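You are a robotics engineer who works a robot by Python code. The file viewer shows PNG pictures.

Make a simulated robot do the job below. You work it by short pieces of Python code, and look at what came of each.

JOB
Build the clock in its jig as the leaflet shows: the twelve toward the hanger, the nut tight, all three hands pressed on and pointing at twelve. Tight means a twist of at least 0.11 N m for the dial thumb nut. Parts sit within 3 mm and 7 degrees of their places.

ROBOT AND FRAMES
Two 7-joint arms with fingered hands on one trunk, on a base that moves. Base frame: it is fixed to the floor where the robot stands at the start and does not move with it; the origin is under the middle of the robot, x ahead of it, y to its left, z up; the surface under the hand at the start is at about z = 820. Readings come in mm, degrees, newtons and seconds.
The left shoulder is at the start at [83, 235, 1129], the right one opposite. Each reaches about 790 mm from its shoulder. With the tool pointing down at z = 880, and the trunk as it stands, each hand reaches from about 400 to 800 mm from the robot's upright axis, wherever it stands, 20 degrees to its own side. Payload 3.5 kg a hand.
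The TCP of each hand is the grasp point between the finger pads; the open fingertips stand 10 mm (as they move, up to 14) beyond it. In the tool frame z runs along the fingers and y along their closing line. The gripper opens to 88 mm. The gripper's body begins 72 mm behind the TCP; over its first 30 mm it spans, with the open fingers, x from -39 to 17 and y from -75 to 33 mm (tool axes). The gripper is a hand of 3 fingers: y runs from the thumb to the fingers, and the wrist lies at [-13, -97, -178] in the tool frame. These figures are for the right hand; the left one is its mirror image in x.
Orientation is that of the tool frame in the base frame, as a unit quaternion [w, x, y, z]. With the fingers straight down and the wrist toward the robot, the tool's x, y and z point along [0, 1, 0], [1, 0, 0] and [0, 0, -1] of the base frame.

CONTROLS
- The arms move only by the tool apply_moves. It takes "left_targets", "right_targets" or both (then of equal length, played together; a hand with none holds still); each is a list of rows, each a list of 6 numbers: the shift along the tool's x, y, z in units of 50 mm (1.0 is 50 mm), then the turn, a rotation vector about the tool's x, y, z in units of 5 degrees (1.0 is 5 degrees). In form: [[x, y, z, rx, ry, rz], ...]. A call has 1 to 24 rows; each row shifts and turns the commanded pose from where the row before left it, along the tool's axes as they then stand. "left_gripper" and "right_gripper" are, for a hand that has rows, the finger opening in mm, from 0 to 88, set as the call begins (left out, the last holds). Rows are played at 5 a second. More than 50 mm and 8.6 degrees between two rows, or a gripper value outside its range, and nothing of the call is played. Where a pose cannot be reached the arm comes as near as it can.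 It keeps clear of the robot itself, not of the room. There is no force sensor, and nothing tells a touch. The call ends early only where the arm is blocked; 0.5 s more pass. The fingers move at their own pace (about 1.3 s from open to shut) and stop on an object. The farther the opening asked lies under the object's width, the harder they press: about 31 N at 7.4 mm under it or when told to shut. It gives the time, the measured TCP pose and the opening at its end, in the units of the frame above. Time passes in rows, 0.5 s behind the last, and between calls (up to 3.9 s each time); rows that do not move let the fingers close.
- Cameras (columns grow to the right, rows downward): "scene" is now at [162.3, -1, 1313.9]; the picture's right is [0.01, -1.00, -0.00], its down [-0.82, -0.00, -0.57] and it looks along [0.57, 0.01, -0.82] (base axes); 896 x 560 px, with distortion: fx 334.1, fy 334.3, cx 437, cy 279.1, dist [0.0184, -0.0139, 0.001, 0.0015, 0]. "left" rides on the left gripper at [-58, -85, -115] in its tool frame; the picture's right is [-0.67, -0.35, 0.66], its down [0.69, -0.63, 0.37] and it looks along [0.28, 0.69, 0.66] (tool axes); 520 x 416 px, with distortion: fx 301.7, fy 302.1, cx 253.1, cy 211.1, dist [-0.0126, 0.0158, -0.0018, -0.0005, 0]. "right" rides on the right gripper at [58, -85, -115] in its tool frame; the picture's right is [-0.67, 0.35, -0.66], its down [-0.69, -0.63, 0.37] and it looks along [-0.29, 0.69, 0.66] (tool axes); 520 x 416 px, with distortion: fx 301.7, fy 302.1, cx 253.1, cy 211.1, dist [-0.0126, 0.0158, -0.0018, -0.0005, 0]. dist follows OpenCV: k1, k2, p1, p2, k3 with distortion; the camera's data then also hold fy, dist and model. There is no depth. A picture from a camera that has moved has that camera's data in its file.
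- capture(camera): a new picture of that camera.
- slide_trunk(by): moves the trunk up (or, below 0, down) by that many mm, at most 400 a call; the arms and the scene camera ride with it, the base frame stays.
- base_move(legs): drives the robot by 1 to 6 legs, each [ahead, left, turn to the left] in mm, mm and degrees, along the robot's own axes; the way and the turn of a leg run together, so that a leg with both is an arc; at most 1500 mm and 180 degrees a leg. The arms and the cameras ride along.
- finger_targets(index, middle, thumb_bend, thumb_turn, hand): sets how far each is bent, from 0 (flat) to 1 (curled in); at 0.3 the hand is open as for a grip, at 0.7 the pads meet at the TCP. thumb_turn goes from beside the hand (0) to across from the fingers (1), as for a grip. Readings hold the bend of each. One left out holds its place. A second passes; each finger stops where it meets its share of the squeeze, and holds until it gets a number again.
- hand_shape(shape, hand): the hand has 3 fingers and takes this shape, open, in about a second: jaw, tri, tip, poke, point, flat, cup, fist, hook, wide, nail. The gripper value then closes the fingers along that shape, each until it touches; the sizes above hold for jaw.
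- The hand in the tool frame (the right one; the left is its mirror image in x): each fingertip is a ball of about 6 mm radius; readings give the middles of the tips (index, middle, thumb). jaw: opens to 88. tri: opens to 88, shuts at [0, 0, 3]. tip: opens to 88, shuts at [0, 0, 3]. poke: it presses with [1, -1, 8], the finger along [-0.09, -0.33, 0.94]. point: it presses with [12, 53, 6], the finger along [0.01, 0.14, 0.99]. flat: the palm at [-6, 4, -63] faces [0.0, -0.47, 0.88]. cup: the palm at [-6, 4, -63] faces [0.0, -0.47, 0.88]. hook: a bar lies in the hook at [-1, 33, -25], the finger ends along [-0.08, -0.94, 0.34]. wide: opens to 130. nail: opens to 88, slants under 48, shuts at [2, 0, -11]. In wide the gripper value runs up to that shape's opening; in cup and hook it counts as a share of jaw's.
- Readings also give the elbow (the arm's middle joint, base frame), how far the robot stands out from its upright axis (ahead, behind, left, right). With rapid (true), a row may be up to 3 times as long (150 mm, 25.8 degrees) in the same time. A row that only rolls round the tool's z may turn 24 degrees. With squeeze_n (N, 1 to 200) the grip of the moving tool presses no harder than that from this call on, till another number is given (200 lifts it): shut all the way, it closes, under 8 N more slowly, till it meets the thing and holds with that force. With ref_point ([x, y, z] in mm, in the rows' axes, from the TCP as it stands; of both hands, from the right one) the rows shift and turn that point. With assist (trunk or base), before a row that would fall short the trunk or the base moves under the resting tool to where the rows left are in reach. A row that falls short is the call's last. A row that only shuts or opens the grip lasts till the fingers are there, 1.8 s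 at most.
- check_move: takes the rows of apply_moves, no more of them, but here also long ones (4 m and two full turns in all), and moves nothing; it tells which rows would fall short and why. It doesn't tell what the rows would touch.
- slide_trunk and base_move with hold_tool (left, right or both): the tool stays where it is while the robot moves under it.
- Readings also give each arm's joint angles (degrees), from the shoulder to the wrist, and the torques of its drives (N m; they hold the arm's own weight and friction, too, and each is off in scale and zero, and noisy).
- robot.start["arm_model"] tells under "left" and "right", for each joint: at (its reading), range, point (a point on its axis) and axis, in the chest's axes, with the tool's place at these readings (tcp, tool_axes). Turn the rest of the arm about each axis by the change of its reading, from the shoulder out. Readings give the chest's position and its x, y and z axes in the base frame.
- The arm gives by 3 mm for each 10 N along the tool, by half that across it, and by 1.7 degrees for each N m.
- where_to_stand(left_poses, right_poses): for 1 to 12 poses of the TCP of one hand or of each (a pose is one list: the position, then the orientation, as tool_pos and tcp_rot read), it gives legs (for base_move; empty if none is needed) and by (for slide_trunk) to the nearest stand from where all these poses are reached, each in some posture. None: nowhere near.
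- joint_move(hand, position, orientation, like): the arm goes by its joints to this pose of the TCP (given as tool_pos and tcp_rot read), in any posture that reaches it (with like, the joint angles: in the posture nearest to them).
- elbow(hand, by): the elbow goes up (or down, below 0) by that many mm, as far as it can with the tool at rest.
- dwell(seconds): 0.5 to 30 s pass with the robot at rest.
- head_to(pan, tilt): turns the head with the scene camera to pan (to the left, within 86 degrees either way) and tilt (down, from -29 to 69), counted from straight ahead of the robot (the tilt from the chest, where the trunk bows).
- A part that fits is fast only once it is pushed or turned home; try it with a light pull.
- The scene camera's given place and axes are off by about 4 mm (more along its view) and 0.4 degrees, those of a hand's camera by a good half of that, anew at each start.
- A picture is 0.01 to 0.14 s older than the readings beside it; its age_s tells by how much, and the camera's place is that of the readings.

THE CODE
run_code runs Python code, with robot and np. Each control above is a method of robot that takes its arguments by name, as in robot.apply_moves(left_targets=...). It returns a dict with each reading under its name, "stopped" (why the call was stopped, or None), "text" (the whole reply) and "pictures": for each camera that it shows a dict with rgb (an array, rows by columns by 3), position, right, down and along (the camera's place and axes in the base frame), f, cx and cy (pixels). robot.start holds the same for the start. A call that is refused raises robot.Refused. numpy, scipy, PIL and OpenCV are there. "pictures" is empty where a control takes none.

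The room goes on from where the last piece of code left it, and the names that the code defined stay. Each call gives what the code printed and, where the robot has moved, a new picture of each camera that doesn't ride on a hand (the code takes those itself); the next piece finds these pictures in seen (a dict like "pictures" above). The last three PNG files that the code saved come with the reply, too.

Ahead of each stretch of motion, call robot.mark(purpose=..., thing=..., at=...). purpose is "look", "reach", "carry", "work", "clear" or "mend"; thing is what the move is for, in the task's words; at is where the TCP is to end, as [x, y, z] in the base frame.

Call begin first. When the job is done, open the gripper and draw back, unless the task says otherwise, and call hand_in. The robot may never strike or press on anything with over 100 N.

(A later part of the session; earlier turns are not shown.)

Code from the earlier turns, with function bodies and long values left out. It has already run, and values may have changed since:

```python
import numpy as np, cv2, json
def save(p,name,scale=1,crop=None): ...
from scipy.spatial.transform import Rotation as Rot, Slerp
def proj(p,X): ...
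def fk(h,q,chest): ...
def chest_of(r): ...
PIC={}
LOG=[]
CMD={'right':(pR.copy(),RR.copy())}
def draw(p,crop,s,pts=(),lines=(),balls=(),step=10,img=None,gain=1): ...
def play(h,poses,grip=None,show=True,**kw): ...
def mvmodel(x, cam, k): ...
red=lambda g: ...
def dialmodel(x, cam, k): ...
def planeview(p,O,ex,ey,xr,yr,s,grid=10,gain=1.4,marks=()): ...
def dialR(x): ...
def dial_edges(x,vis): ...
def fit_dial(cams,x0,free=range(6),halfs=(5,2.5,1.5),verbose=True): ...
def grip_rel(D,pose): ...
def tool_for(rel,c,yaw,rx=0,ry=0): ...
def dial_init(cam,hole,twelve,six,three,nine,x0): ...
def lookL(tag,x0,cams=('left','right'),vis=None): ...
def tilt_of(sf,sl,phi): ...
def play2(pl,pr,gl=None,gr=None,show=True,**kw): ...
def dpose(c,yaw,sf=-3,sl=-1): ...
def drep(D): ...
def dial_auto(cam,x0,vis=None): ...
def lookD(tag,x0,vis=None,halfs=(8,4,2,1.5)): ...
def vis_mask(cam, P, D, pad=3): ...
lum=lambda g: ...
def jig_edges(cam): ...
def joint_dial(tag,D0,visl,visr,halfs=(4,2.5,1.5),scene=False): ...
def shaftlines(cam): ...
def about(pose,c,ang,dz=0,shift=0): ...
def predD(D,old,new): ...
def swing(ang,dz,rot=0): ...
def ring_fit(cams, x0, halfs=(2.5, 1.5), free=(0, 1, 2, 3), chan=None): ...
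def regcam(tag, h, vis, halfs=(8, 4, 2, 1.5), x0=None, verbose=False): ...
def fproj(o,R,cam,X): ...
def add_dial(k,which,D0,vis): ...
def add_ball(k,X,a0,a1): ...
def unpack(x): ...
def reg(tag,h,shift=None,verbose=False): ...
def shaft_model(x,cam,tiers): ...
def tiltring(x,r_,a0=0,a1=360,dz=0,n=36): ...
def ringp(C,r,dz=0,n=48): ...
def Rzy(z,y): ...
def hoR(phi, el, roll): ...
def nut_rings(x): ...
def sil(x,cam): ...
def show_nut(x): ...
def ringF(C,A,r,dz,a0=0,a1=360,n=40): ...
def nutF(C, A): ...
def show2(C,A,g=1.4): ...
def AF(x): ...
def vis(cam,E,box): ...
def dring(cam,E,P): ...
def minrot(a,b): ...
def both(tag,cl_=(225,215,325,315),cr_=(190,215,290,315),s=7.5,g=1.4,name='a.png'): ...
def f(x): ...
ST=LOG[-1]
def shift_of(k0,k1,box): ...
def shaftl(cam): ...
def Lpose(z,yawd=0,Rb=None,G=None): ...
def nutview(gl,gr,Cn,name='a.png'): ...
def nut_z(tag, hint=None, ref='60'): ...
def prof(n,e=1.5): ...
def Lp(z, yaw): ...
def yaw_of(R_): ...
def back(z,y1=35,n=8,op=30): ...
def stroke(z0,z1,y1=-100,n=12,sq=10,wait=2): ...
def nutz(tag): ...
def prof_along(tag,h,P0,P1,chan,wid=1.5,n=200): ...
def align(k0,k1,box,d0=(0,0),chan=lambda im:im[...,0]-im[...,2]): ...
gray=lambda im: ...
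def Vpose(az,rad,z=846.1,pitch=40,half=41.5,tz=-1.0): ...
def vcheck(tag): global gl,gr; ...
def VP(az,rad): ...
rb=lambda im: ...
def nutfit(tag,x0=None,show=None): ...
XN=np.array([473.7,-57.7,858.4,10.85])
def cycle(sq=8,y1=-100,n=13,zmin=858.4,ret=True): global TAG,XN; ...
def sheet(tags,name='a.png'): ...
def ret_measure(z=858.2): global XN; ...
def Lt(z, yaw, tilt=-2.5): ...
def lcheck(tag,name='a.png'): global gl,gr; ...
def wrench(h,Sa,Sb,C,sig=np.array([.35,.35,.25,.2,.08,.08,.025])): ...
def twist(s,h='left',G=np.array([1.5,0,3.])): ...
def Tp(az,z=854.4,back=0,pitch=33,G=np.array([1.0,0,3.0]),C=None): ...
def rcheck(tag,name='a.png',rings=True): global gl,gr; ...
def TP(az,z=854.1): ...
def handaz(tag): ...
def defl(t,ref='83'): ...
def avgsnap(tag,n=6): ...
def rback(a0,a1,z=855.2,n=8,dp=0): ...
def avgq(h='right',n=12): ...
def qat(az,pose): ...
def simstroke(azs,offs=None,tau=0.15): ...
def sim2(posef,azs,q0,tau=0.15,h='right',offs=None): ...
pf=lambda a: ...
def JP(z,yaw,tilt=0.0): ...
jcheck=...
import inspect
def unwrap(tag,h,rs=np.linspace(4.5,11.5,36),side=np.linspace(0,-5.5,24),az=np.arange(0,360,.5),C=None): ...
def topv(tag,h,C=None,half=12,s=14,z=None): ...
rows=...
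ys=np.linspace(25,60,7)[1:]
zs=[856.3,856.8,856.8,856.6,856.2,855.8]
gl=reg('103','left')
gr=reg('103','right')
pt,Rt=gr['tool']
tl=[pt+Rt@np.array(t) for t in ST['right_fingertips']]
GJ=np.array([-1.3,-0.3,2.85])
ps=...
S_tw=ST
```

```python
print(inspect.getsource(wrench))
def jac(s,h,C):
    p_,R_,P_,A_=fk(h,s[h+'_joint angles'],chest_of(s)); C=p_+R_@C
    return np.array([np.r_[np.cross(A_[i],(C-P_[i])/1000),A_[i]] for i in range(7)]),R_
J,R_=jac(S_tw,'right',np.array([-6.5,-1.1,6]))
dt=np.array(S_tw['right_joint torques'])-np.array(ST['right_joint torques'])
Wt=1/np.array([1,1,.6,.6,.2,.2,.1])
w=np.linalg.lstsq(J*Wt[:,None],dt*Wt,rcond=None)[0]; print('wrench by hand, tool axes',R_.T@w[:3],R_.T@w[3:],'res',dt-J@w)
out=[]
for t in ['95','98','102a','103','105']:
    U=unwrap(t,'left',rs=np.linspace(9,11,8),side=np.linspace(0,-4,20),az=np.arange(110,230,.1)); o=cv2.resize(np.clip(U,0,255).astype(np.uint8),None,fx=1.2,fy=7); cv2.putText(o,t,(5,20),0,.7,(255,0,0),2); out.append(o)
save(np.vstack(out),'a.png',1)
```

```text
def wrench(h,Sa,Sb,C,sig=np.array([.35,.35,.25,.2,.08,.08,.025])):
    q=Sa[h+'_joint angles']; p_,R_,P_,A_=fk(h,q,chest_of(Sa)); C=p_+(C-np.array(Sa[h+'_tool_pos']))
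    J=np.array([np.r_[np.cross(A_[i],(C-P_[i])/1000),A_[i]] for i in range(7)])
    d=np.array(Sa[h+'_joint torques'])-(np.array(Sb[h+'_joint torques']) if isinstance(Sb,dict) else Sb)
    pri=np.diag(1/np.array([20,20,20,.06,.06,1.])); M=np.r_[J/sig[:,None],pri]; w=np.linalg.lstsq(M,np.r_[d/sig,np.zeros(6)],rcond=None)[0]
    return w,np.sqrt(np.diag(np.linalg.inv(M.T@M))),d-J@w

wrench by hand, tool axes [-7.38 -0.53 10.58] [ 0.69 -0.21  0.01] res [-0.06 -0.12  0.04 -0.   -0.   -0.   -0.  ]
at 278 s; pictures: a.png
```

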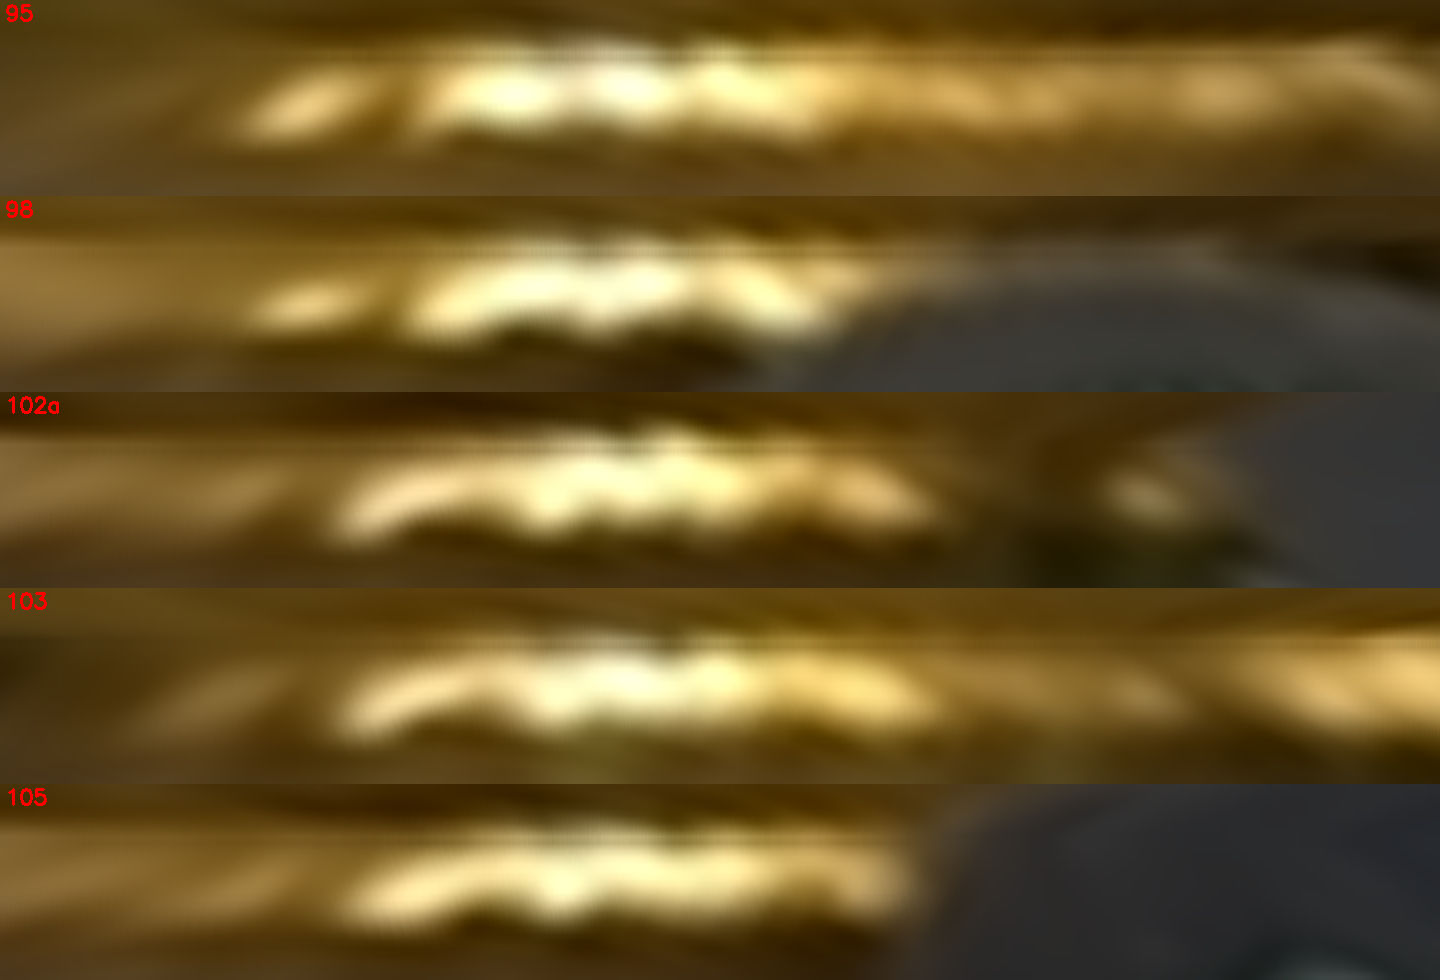

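```python
print([k for k in PIC])
best=[]
for k,p in PIC.items():
    try:
        X=np.array([[637,-322,830],[630,-241.5,830]]); d=(X-p['position'])@p['along']; u=proj(p,X); H,W=np.asarray(p['rgb']).shape[:2]
        ok=[(d[i]>0 and 10<u[i,0]<W-10 and 10<u[i,1]<H-10) for i in range(2)]
        if any(ok) and p.get('cam')!='scene': best.append((round(float(np.linalg.norm(X[0]-p['position']))),k,ok,u.round().tolist()))
    except Exception as e: pass
for b in sorted(best)[:25]: print(b)
```

```text
['0_l', '0_r', '0_s', '1_l', '1_r', '1_s', '2_l', '2_r', '2_s', '3_l', '3_r', '3_s', '3b_l', '3b_r', '3b_s', '4_l', '4_r', '4_s', '5_l', '5_r', '5_s', '6_r', '7_r', '8_l', '8_r', '8_s', '9_r', '9_s', '10_r', '10_s', '11_r', '12_r', '12_s', '13_l', '14_l', '14_r', '14_s', '15_l', '15_r', '16_l', '16_r', '17_l', '17_r', '18_l', '18_r', '19_l', '19_r', '20_l', '20_r', '21_l', '21_r', '22_l', '22_r', '23_l', '23_r', '24_l', '24_r', '24_s', '25_l', '25_r', '25b_l', '25b_r', '25b_s', '26_l', '26_r', '26_s', '27_l', '27_r', '27_s', '28_l', '28_r', '28_s', '29_l', '29_r', '29_s', '30_l', '30_r', '30_s', '31_l', '31_r', '31_s', '32_l', '32_r', '33_l', '33_r', '34_l', '34_r', '34_s', '35_l', '35_r', '35_s', '36_l', '36_r', '37_l', '37_r', '38_l', '38_r', '39_l', '39_r', '39b_r', '40_l', '40_r', '40_s', '41_l', '41_r', '41_s', '42_l', '42_r', '43_l', '43_r', '43_s', '44_r', '45_r', '46_r', '47_r', '47_s', '47_l', '48_r', '48_l', '49_r', '49_l', '50_r', '50_l', '51_r', '51_l', '52_l', '52_r', '52_s', '53_l', '53_r', '54_l', '54_r', '55_l', '55_r', '56_l', '56_r', '57_l', '57_r', '58_l', '58_r', '58_s', '59_l', '59_r', '60_l', '60_r', '61_l', '61_r', '62_l', '62_r', '63_l', '63_r', '64_l', '64_r', '65_l', '65_r', '66e_l', '66e_r', '66_l', '66_r', '67e_l', '67e_r', '67_l', '67_r', '68e_l',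 '68e_r', '68_l', '68_r', '68_s', '69_l', '69_r', '70_l', '70_r', '71_l', '71_r', '72e_l', '72e_r', '72_l', '72_r', '73e_l', '73e_r', '73_l', '73_r', '74e_l', '74e_r', '74_l', '74_r', '75e_l', '75e_r', '75_l', '75_r', '76e_l', '76e_r', '76_l', '76_r', '77e_l', '77e_r', '77_l', '77_r', '78_l', '78_r', '79_l', '79_r', '80_l', '80_r', '81_l', '81_r', '82_l', '82_r', '83_l', '83_r', '84_l', '84_r', '85_l', '85_r', '85b_l', '85b_r', '86_l', '86_r', '87_l', '87_r', '88_l', '88_r', '89_l', '89_r', '90_l', '90_r', '90c_l', '90c_r', '91_l', '91_r', '92_l', '92_r', '93_l', '93_r', '94_l', '94_r', '94c_l', '94c_r', '95_l', '95_r', '96_l', '96_r', '97_l', '97_r', '97c_l', '97c_r', '98_l', '98_r', '99_l', '99_r', '100_l', '100_r', '101_l', '101_r', '102_l', '102_r', '102a_l', '102a_r', '103_l', '103_r', '103b_l', '103b_r', '104_l', '104_r', '105_l', '105_r', '105b_l', '105b_r']
(138, '32_r', [np.False_, np.True_], [[-13.0, 637.0], [211.0, 360.0]])
(138, '33_r', [np.False_, np.True_], [[-13.0, 638.0], [211.0, 360.0]])
(178, '24_r', [np.False_, np.True_], [[-27.0, 590.0], [169.0, 375.0]])
(178, '25_r', [np.False_, np.True_], [[-27.0, 590.0], [169.0, 374.0]])
(178, '25b_r', [np.False_, np.True_], [[-27.0, 590.0], [169.0, 374.0]])
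(178, '26_r', [np.False_, np.True_], [[-27.0, 590.0], [169.0, 374.0]])
(178, '27_r', [np.False_, np.True_], [[-27.0, 590.0], [169.0, 375.0]])
(178, '28_r', [np.False_, np.True_], [[-27.0, 590.0], [169.0, 375.0]])
(178, '29_r', [np.False_, np.True_], [[-27.0, 591.0], [169.0, 375.0]])
(178, '30_r', [np.False_, np.True_], [[-26.0, 591.0], [169.0, 375.0]])
(178, '31_r', [np.False_, np.True_], [[-27.0, 591.0], [169.0, 375.0]])
(233, '49_r', [np.True_, np.True_], [[389.0, 369.0], [339.0, 249.0]])
(235, '48_r', [np.True_, np.True_], [[383.0, 368.0], [335.0, 250.0]])
(238, '50_r', [np.True_, np.True_], [[376.0, 367.0], [329.0, 251.0]])
(238, '51_r', [np.True_, np.True_], [[376.0, 367.0], [329.0, 251.0]])
(258, '37_r', [np.True_, np.True_], [[382.0, 277.0], [317.0, 260.0]])
(258, '38_r', [np.True_, np.True_], [[382.0, 277.0], [317.0, 260.0]])
(264, '39_r', [np.True_, np.True_], [[365.0, 280.0], [299.0, 264.0]])
(264, '39b_r', [np.True_, np.True_], [[365.0, 280.0], [299.0, 264.0]])
(267, '36_r', [np.True_, np.True_], [[364.0, 282.0], [299.0, 267.0]])
(288, '35_r', [np.True_, np.True_], [[328.0, 290.0], [262.0, 278.0]])
(414, '102_r', [np.False_, np.True_], [[461.0, 455.0], [417.0, 381.0]])
(414, '102a_r', [np.False_, np.True_], [[461.0, 455.0], [417.0, 381.0]])
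(418, '101_r', [np.False_, np.True_], [[463.0, 462.0], [419.0, 388.0]])
(434, '53_l', [np.True_, np.True_], [[287.0, 217.0], [296.0, 185.0]])
at 278 s; pictures: none, as the robot has not moved
```

```python
def around(k,X,w,h_,s,gain=1.3,**kw):
    p=PIC[k]; u=proj(p,np.array(X,float)).ravel().astype(int); H,W=np.asarray(p['rgb']).shape[:2]
    x0=int(np.clip(u[0]-w//2,0,W-w)); y0=int(np.clip(u[1]-h_//2,0,H-h_))
    o=draw(p,(x0,y0,x0+w,y0+h_),s,gain=gain,img=p.get('avg'),**kw); cv2.putText(o,k,(30,50),0,.8,(255,0,0),2); return o
save(np.vstack([np.hstack([around('38_r',[605,-310,835],220,160,4),around('51_r',[605,-290,835],220,160,4)]),np.hstack([around('33_r',[610,-250,835],220,160,4),around('25_r',[610,-250,835],220,160,4)])]),'a.png',1)
save(np.hstack([around('0_s',[600,-300,830],110,90,8),around('53_l',[600,-300,830],110,90,8)]),'b.png',1)
```

```text
at 278 s; pictures: a.png, b.png
```

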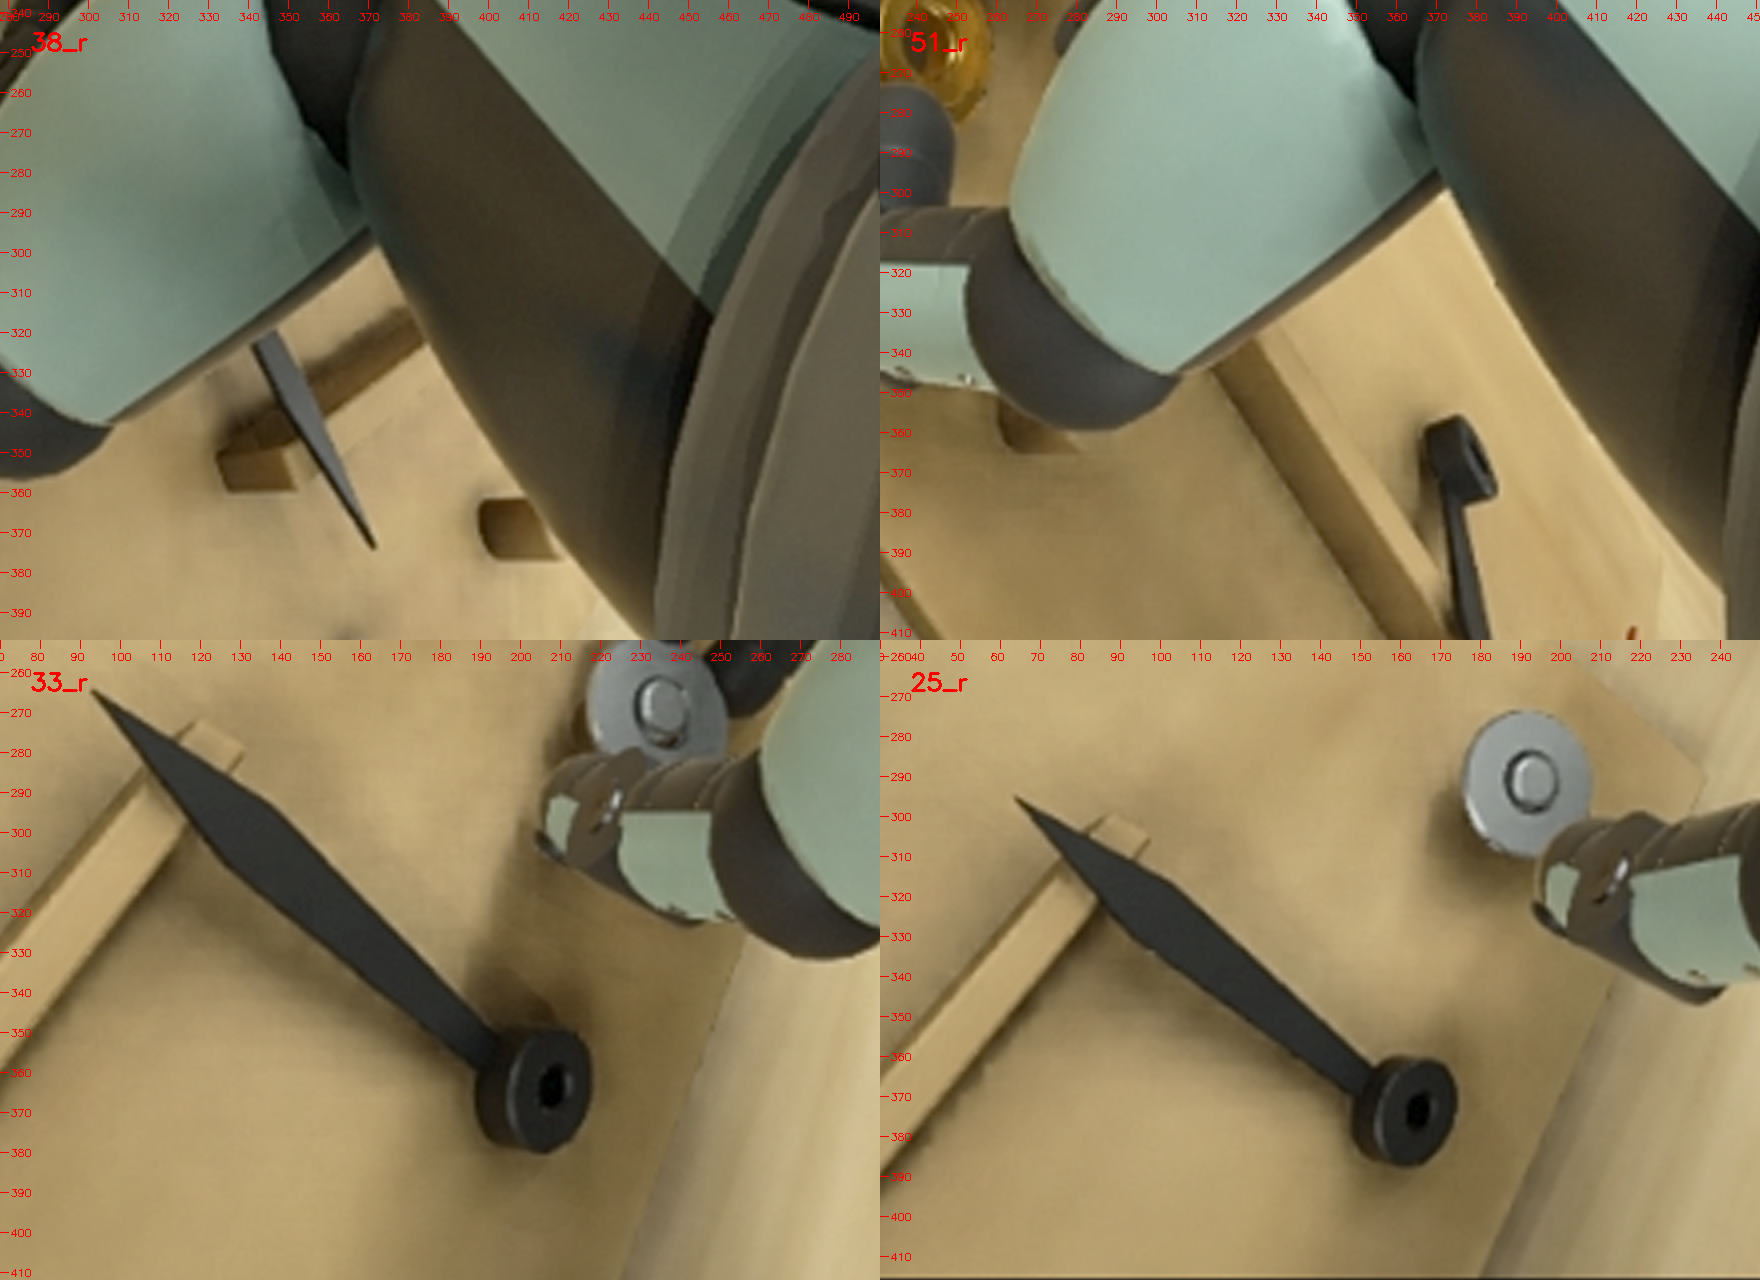

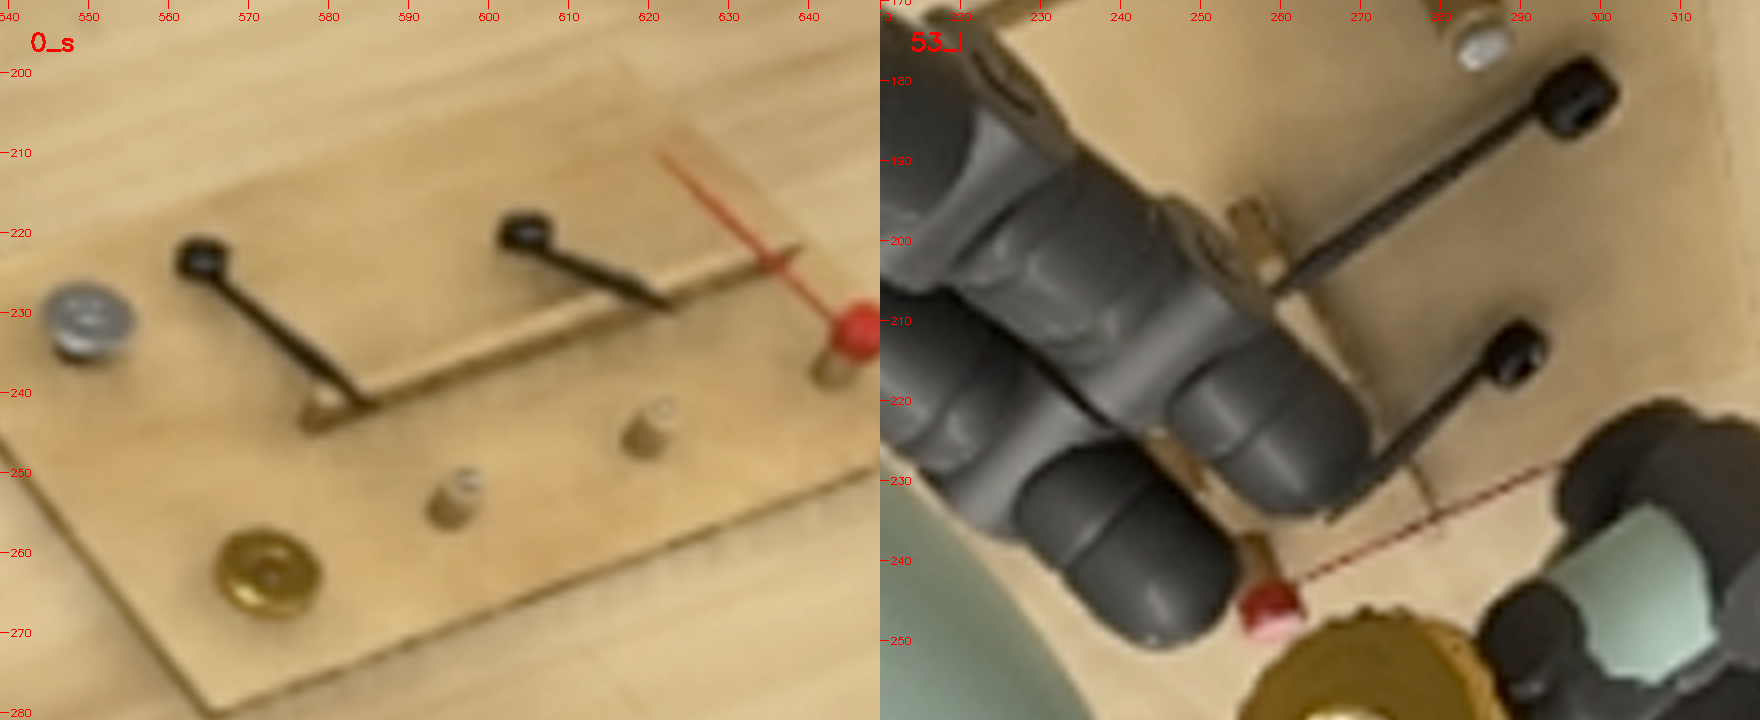

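```python
for i,s in enumerate(LOG):
    if 45<s['t']<150:
        p=np.array(s['right_tool_pos']); R_=Rot.from_quat(np.roll(s['right_tcp_rot'],-1)).as_matrix()
        print(i,s['t'],p,round(yaw_of(R_)),round(np.degrees(np.arccos(-R_[2,2]))),s['right_gripper_width'],s['right_fingertips'],s['right_bend'])
print({k:PIC[k]['state']['t'] for k in PIC if k.endswith('_r') and 'state' in PIC[k] and PIC[k]['state'] and 45<PIC[k]['state']['t']<150})
```

```text
code189:4: RuntimeWarning: invalid value encountered in arccos
  print(i,s['t'],p,round(yaw_of(R_)),round(np.degrees(np.arccos(-R_[2,2]))),s['right_gripper_width'],s['right_fingertips'],s['right_bend'])
Traceback (most recent call last):
  File "code189", line 4, in <module>
    print(i,s['t'],p,round(yaw_of(R_)),round(np.degrees(np.arccos(-R_[2,2]))),s['right_gripper_width'],s['right_fingertips'],s['right_bend'])
                                       ~~~~~^^^^^^^^^^^^^^^^^^^^^^^^^^^^^^^^^
ValueError: cannot convert float NaN to integer
at 278 s; pictures: none, as the robot has not moved
```

```python
for i,s in enumerate(LOG):
    if 45<s['t']<150:
        p=np.array(s['right_tool_pos']); R_=Rot.from_quat(np.roll(s['right_tcp_rot'],-1)).as_matrix()
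        print(i,s['t'],p,round(yaw_of(R_)),round(np.degrees(np.arccos(np.clip(-R_[2,2],-1,1)))),s['right_gripper_width'],s['right_fingertips'],s['right_bend'])
print({k:PIC[k]['state']['t'] for k in PIC if k.endswith('_r') and 'state' in PIC[k] and PIC[k]['state'] and 45<PIC[k]['state']['t']<150})
```

```text
24 47.5 [ 599.  -204.6  882.3] 112 0 40.0 [[5.1, 26.3, 4.1], [-9.2, 26.5, 3.9], [-0.2, -27.1, 3.6]] [0.52, 0.52, 0.52, 1.0]
25 48.3 [ 598.9 -204.7  882.2] 112 0 40.0 [[5.1, 26.3, 4.1], [-9.2, 26.5, 3.9], [-0.2, -27.1, 3.6]] [0.52, 0.52, 0.52, 1.0]
26 51.5 [ 599.  -204.7  882.2] 112 0 40.0 [[5.1, 26.3, 4.1], [-9.2, 26.5, 3.9], [-0.2, -27.1, 3.6]] [0.52, 0.52, 0.52, 1.0]
27 53.8 [ 599.  -204.7  882.2] 112 0 40.0 [[5.1, 26.3, 4.1], [-9.2, 26.5, 3.9], [-0.2, -27.1, 3.6]] [0.52, 0.52, 0.52, 1.0]
28 55.9 [ 598.9 -204.6  882.2] 112 0 40.0 [[5.1, 26.3, 4.1], [-9.2, 26.5, 3.9], [-0.2, -27.1, 3.6]] [0.52, 0.52, 0.52, 1.0]
29 57.9 [ 598.9 -204.6  882.2] 112 0 40.0 [[5.1, 26.3, 4.1], [-9.2, 26.5, 3.9], [-0.2, -27.1, 3.6]] [0.52, 0.52, 0.52, 1.0]
30 58.4 [ 598.6 -204.7  882.5] 112 0 40.0 [[5.1, 26.3, 4.1], [-9.2, 26.5, 3.9], [-0.2, -27.1, 3.6]] [0.52, 0.52, 0.52, 1.0]
31 59.6 [ 598.8 -204.7  882.2] 112 0 40.0 [[5.1, 26.3, 4.1], [-9.2, 26.5, 3.9], [-0.2, -27.1, 3.6]] [0.52, 0.52, 0.52, 1.0]
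32 64.5 [ 598.7 -204.5  882.4] 112 0 40.0 [[5.1, 26.3, 4.1], [-9.2, 26.5, 3.9], [-0.2, -27.1, 3.6]] [0.52, 0.52, 0.52, 1.0]
33 66.2 [ 601.  -208.8  841.4] 112 0 34.5 [[5.3, 23.2, 3.4], [-9.1, 24.0, 3.1], [0.0, -23.1, 1.8]] [0.54, 0.55, 0.54, 1.0]
34 67.5 [ 600.8 -208.7  841.3] 112 0 16.2 [[4.7, 13.2, 2.5], [-8.9, 13.7, 3.3], [1.5, -14.8, 2.2]] [0.64, 0.63, 0.62, 1.0]
35 71.0 [470.5 -55.6 890.2] 110 0 0.0 [[4.9, 2.6, 2.8], [-9.7, 1.2, 2.4], [-1.7, -3.8, 1.6]] [0.7, 0.71, 0.7, 1.0]
36 75.8 [ 613.7 -187.   873.5] -26 0 0.0 [[4.9, 2.6, 2.8], [-9.7, 1.2, 2.4], [-1.7, -3.8, 1.6]] [0.7, 0.71, 0.7, 1.0]
37 77.0 [ 613.7 -186.9  873.7] -26 0 79.6 [[1.6, 45.5, 3.5], [-7.5, -4.4, -37.9], [-0.5, -47.9, 2.3]] [0.33, 0.92, 0.33, 0.98]
38 79.1 [ 614.6 -186.6  839.2] -26 0 30.0 [[2.0, 18.5, -11.1], [-7.9, -3.5, -40.1], [1.0, -21.8, -12.1]] [0.7, 0.94, 0.46, 1.0]
39 81.2 [ 614.2 -190.1  821.1] -26 0 32.2 [[0.9, 23.0, -10.9], [-7.9, -3.5, -40.1], [1.0, -21.8, -12.1]] [0.66, 0.93, 0.47, 1.0]
40 81.9 [ 614.6 -190.3  820.9] -26 0 23.8 [[2.4, 15.9, -10.4], [-7.9, -3.5, -40.1], [1.6, -17.5, -12.4]] [0.71, 0.93, 0.5, 1.0]
41 83.6 [ 614.6 -188.9  835.8] -26 0 14.3 [[2.5, 11.7, -9.7], [-8.3, -1.7, -48.0], [2.0, -16.3, -10.3]] [0.72, 1.0, 0.5, 1.0]
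42 88.6 [475.3 -55.5 882.4] 90 0 14.0 [[1.3, 12.3, -10.5], [-8.3, -1.7, -48.0], [2.0, -16.3, -10.3]] [0.73, 1.0, 0.5, 1.0]
43 90.9 [478.1 -53.9 845.6] 90 0 13.9 [[1.3, 12.3, -10.5], [-8.3, -1.7, -48.0], [2.0, -16.3, -10.3]] [0.73, 1.0, 0.5, 1.0]
44 92.5 [477.2 -53.9 845.6] 90 0 28.7 [[1.4, 21.1, -9.3], [-8.0, -3.2, -40.7], [1.2, -21.3, -11.3]] [0.66, 0.93, 0.48, 1.0]
45 95.7 [ 533.  -237.4  869.6] 115 0 28.7 [[1.4, 21.1, -9.3], [-8.0, -3.2, -40.7], [1.2, -21.3, -11.3]] [0.66, 0.93, 0.48, 1.0]
46 96.6 [ 533.2 -237.3  869.7] 115 0 81.9 [[6.1, 47.8, 2.7], [-8.0, 45.7, 3.8], [1.2, -49.4, 2.2]] [0.31, 0.34, 0.34, 0.98]
47 98.7 [ 532.8 -236.6  835.3] 115 0 35.7 [[8.3, 23.5, 3.0], [-6.9, 23.6, 3.3], [0.8, -24.1, 2.3]] [0.54, 0.54, 0.53, 1.0]
48 99.7 [ 532.  -235.5  835.6] 115 0 36.3 [[7.9, 22.4, 2.6], [-6.9, 23.6, 3.3], [1.2, -25.6, 1.6]] [0.54, 0.54, 0.52, 1.0]
49 100.8 [ 534.  -233.7  835.7] 115 1 18.2 [[7.9, 17.5, 4.6], [-7.4, 12.5, 3.5], [1.9, -17.3, 2.8]] [0.58, 0.63, 0.61, 1.0]
50 102.1 [ 532.8 -236.5  847.9] 115 0 11.1 [[7.5, 10.6, 2.7], [-7.0, 7.2, 2.0], [0.1, -10.3, 1.1]] [0.65, 0.7, 0.64, 1.0]
51 103.1 [ 533.3 -235.9  861.9] 115 0 8.4 [[7.5, 10.6, 2.7], [-7.0, 7.2, 2.0], [-0.8, -9.9, 2.0]] [0.65, 0.7, 0.65, 1.0]
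52 104.0 [ 533.2 -235.7  861.7] 115 0 80.8 [[1.3, 46.6, 2.6], [-7.9, -3.2, -37.7], [-0.4, -47.2, 2.9]] [0.32, 0.92, 0.32, 0.97]
53 107.4 [ 546.1 -236.3  826. ] 40 0 33.1 [[1.2, 23.5, -11.2], [-7.3, -2.9, -40.6], [1.2, -22.5, -10.8]] [0.64, 0.93, 0.45, 1.0]
54 108.4 [ 546.8 -238.2  821.8] 40 0 33.3 [[1.1, 22.6, -11.3], [-7.3, -2.9, -40.6], [0.9, -23.5, -12.0]] [0.65, 0.93, 0.45, 1.0]
55 109.5 [ 546.5 -236.4  821.6] 40 0 21.5 [[2.0, 15.6, -11.1], [-7.3, -2.9, -40.6], [1.6, -18.0, -12.6]] [0.72, 0.93, 0.5, 1.0]
56 110.9 [ 545.8 -237.6  829.7] 40 0 18.8 [[1.8, 14.4, -10.5], [-7.6, -2.2, -48.4], [1.9, -15.9, -11.9]] [0.72, 1.0, 0.5, 1.0]
57 116.4 [ 516.1 -100.4  958.2] 40 81 16.6 [[1.8, 14.2, -9.3], [-7.6, -2.2, -48.4], [1.3, -15.4, -11.9]] [0.72, 1.0, 0.5, 1.0]
58 118.9 [ 516.1 -100.4  958.2] 40 81 16.1 [[1.8, 14.2, -9.3], [-7.6, -2.2, -48.4], [2.0, -15.5, -11.3]] [0.72, 1.0, 0.5, 1.0]
59 120.0 [ 516.1 -100.3  958.6] 40 81 15.8 [[2.0, 13.3, -10.2], [-7.6, -2.2, -48.4], [2.2, -15.9, -10.9]] [0.72, 1.0, 0.5, 1.0]
60 122.5 [ 534.6 -123.4  961.9] 40 81 35.3 [[1.5, 23.5, -9.4], [-7.7, -2.5, -39.8], [1.1, -24.8, -10.4]] [0.62, 0.93, 0.41, 1.0]
61 123.0 [ 535.  -123.4  961.9] 40 81 35.3 [[1.5, 23.5, -9.4], [-7.7, -2.5, -39.8], [1.1, -24.8, -10.4]] [0.62, 0.93, 0.41, 1.0]
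62 128.3 [ 577.4 -153.4  904.9] 35 78 35.3 [[1.5, 23.5, -9.4], [-7.7, -2.5, -39.8], [1.1, -24.8, -10.4]] [0.62, 0.93, 0.41, 1.0]
63 130.2 [ 577.5 -153.4  905. ] 35 78 35.3 [[1.5, 23.5, -9.4], [-7.7, -2.5, -39.8], [1.1, -24.8, -10.4]] [0.62, 0.93, 0.41, 1.0]
64 130.8 [ 577.5 -153.6  904.9] 35 78 35.3 [[1.5, 23.5, -9.4], [-7.7, -2.5, -39.8], [1.1, -24.8, -10.4]] [0.62, 0.93, 0.41, 1.0]
65 131.5 [ 577.1 -153.4  905.1] 35 78 35.3 [[1.5, 23.5, -9.4], [-7.7, -2.5, -39.8], [1.1, -24.8, -10.4]] [0.62, 0.93, 0.41, 1.0]
66 135.1 [ 577.2 -153.2  905.1] 35 78 35.3 [[1.5, 23.5, -9.4], [-7.7, -2.5, -39.8], [1.1, -24.8, -10.4]] [0.62, 0.93, 0.41, 1.0]
67 138.2 [ 577.7 -153.1  905. ] 35 78 35.3 [[1.5, 23.5, -9.4], [-7.7, -2.5, -39.8], [1.1, -24.8, -10.4]] [0.62, 0.93, 0.41, 1.0]
68 142.1 [ 577.5 -153.7  904.8] 35 78 35.3 [[1.5, 23.5, -9.4], [-7.7, -2.5, -39.8], [1.1, -24.8, -10.4]] [0.62, 0.93, 0.41, 1.0]
69 145.2 [ 577.6 -153.2  904.9] 35 78 35.3 [[1.5, 23.5, -9.4], [-7.7, -2.5, -39.8], [1.1, -24.8, -10.4]] [0.62, 0.93, 0.41, 1.0]
70 149.0 [ 577.2 -153.7  905.1] 35 78 35.3 [[1.5, 23.5, -9.4], [-7.7, -2.5, -39.8], [1.1, -24.8, -10.4]] [0.62, 0.93, 0.41, 1.0]
{'24_r': 47.5, '25_r': 48.3, '25b_r': 48.3, '26_r': 51.5, '27_r': 53.8, '28_r': 55.9, '29_r': 57.9, '30_r': 59.6, '31_r': 64.5, '32_r': 66.2, '33_r': 67.5, '34_r': 71.0, '35_r': 77.0, '36_r': 79.1, '37_r': 81.2, '38_r': 81.9, '39_r': 83.6, '39b_r': 83.6, '40_r': 88.6, '41_r': 90.9, '42_r': 92.5, '43_r': 96.6, '44_r': 98.7, '45_r': 100.8, '46_r': 102.1, '47_r': 104.0, '48_r': 107.4, '49_r': 109.5, '50_r': 110.9, '51_r': 110.9, '52_r': 116.4, '53_r': 118.9, '54_r': 120.0, '55_r': 122.5, '56_r': 122.5, '57_r': 123.0, '58_r': 128.3, '59_r': 130.2, '60_r': 130.8, '61_r': 131.5, '62_r': 135.1, '63_r': 138.2, '64_r': 142.1, '65_r': 145.2,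 '66e_r': 149.0}
at 278 s; pictures: none, as the robot has not moved
```

```python
def tipview(k,h,w=90,hh=70,s=7,gain=1.8,balls=True,G=(1.5,0,-8)):
    st=PIC[k]['state']; p=np.array(st[h+'_tool_pos']); R_=Rot.from_quat(np.roll(st[h+'_tcp_rot'],-1)).as_matrix()
    tl=[p+R_@np.array(t) for t in st[h+'_fingertips']]
    return around(k,p+R_@np.array(G),w,hh,s,gain=gain,balls=[(tl[0],5.8),(tl[2],5.8)] if balls else [])
ims=[tipview(k,'right',balls=False) for k in ['37_r','39_r','40_l','41_l','42_l','51_r','52_l','54_l','55_l']]
save(np.vstack([np.hstack(ims[i:i+3]) for i in(0,3,6)]),'a.png',1)
```

```text
at 278 s; pictures: a.png
```

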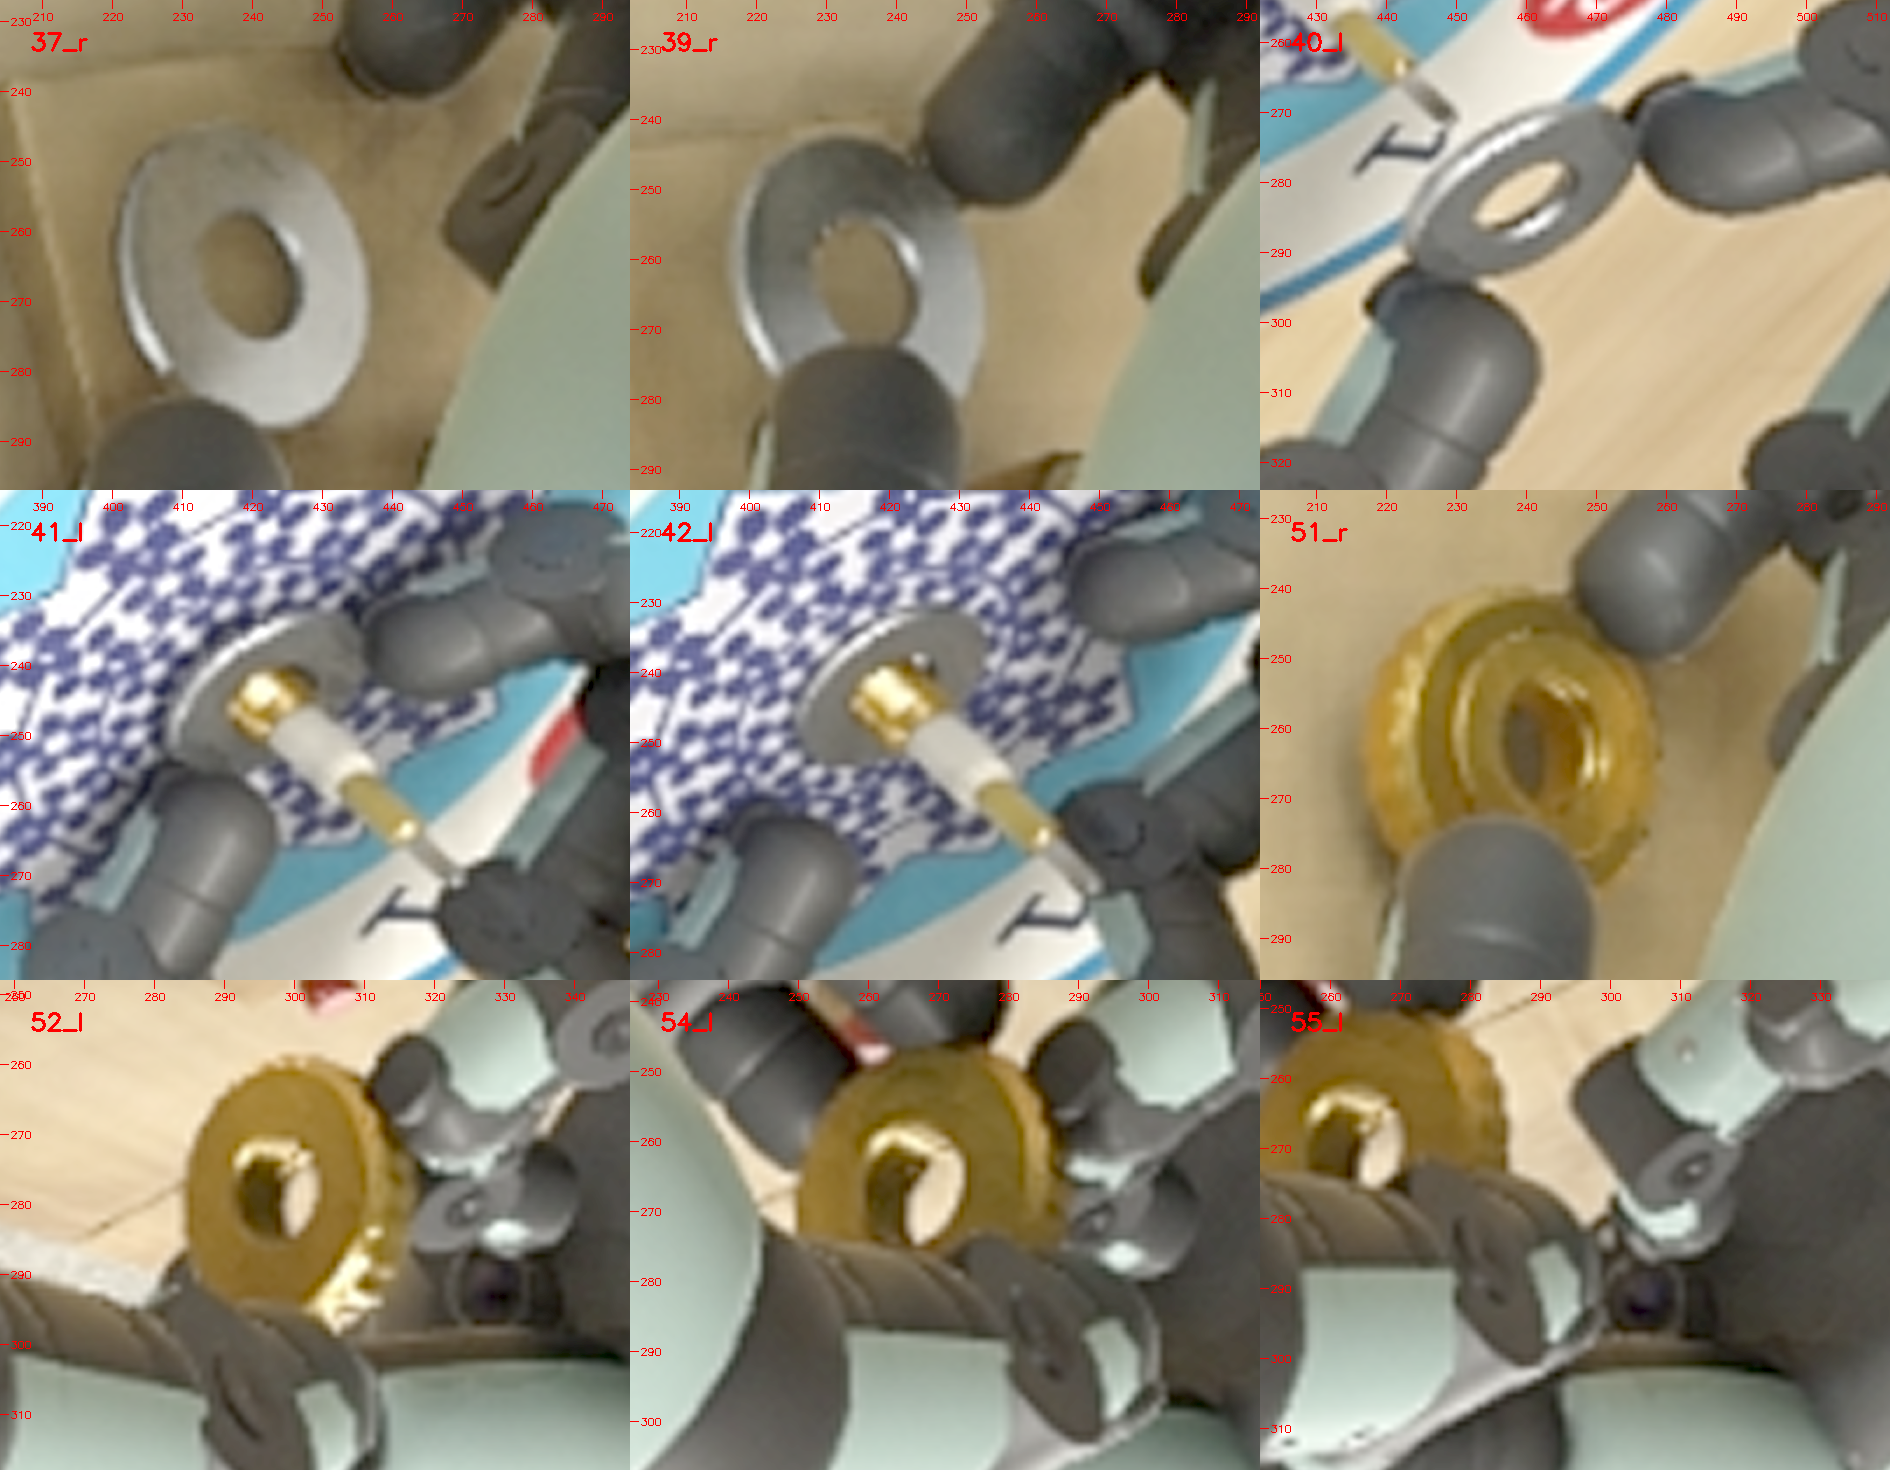

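```python
for k in ['55_l','56_l','57_l','58_l','59_l','60_l','61_l','62_l','63_l','64_l','65_l','66_l']:
    s=PIC[k]['state']; R_=Rot.from_quat(np.roll(s['left_tcp_rot'],-1)).as_matrix(); print(k,s['t'],s['left_tool_pos'],'down in tool',(R_.T@[0,0,-1]).round(2),s['left_gripper_width'],s['left_fingertips'])
ims=[]
for k in ['55_l','57_l','58_l','59_l','60_l','61_l','62_l','63_l','64_l']:
    o=draw(PIC[k],(230,230,320,300),7,gain=1.6); cv2.putText(o,k+' %.1f'%PIC[k]['state']['t'],(30,50),0,.8,(255,0,0),2); ims.append(o)
save(np.vstack([np.hstack(ims[i:i+3]) for i in(0,3,6)]),'a.png',1)
```

```text
55_l 122.5 [517.7, -98.0, 961.0] down in tool [-0.21  0.95 -0.22] 14.3 [[-5.1, 11.2, 2.8], [8.9, 13.8, 3.3], [0.7, -14.0, 1.6]]
56_l 122.5 [517.7, -98.0, 961.0] down in tool [-0.21  0.95 -0.22] 14.3 [[-5.1, 11.2, 2.8], [8.9, 13.8, 3.3], [0.7, -14.0, 1.6]]
57_l 123.0 [517.8, -98.0, 961.0] down in tool [-0.21  0.95 -0.22] 14.3 [[-5.1, 11.2, 2.8], [8.9, 13.8, 3.3], [0.7, -14.0, 1.6]]
58_l 128.3 [475.3, -61.1, 895.3] down in tool [ 0. -0.  1.] 14.2 [[-5.6, 10.9, 3.1], [8.9, 13.8, 3.3], [0.7, -14.0, 1.6]]
59_l 130.2 [475.2, -60.1, 865.4] down in tool [ 0.03 -0.    1.  ] 12.7 [[-5.4, 10.8, 2.4], [10.4, 14.5, 3.1], [-1.0, -14.6, 2.5]]
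60_l 130.8 [474.5, -60.9, 860.7] down in tool [ 0.03 -0.    1.  ] 12.7 [[-5.4, 10.8, 2.4], [10.4, 14.5, 3.1], [-1.0, -14.6, 2.5]]
61_l 131.5 [474.8, -60.5, 859.0] down in tool [ 0.04 -0.01  1.  ] 13.0 [[-5.4, 10.8, 2.4], [10.4, 14.5, 3.1], [-1.0, -14.6, 2.5]]
62_l 135.1 [467.5, -55.3, 860.4] down in tool [ 0.03 -0.01  1.  ] 14.8 [[-4.5, 10.0, 2.9], [8.3, 15.1, 4.1], [-1.7, -12.9, 2.0]]
63_l 138.2 [474.8, -56.0, 861.6] down in tool [0. 0. 1.] 30.8 [[-5.8, 21.0, 3.3], [9.6, 21.5, 4.1], [0.3, -21.5, 1.2]]
64_l 142.1 [472.3, -57.9, 860.8] down in tool [ 0.   -0.01  1.  ] 16.3 [[-4.7, 12.8, 2.4], [8.9, 12.0, 2.9], [-0.7, -16.2, 2.3]]
65_l 145.2 [473.4, -56.6, 860.8] down in tool [-0. -0.  1.] 29.7 [[-5.3, 20.3, 3.7], [8.9, 21.0, 2.9], [0.0, -21.6, 1.8]]
66_l 152.1 [472.7, -55.7, 859.4] down in tool [-0.  0.  1.] 28.0 [[-4.8, 20.1, 2.6], [9.2, 20.0, 3.9], [0.4, -20.8, 2.3]]
at 278 s; pictures: a.png
```

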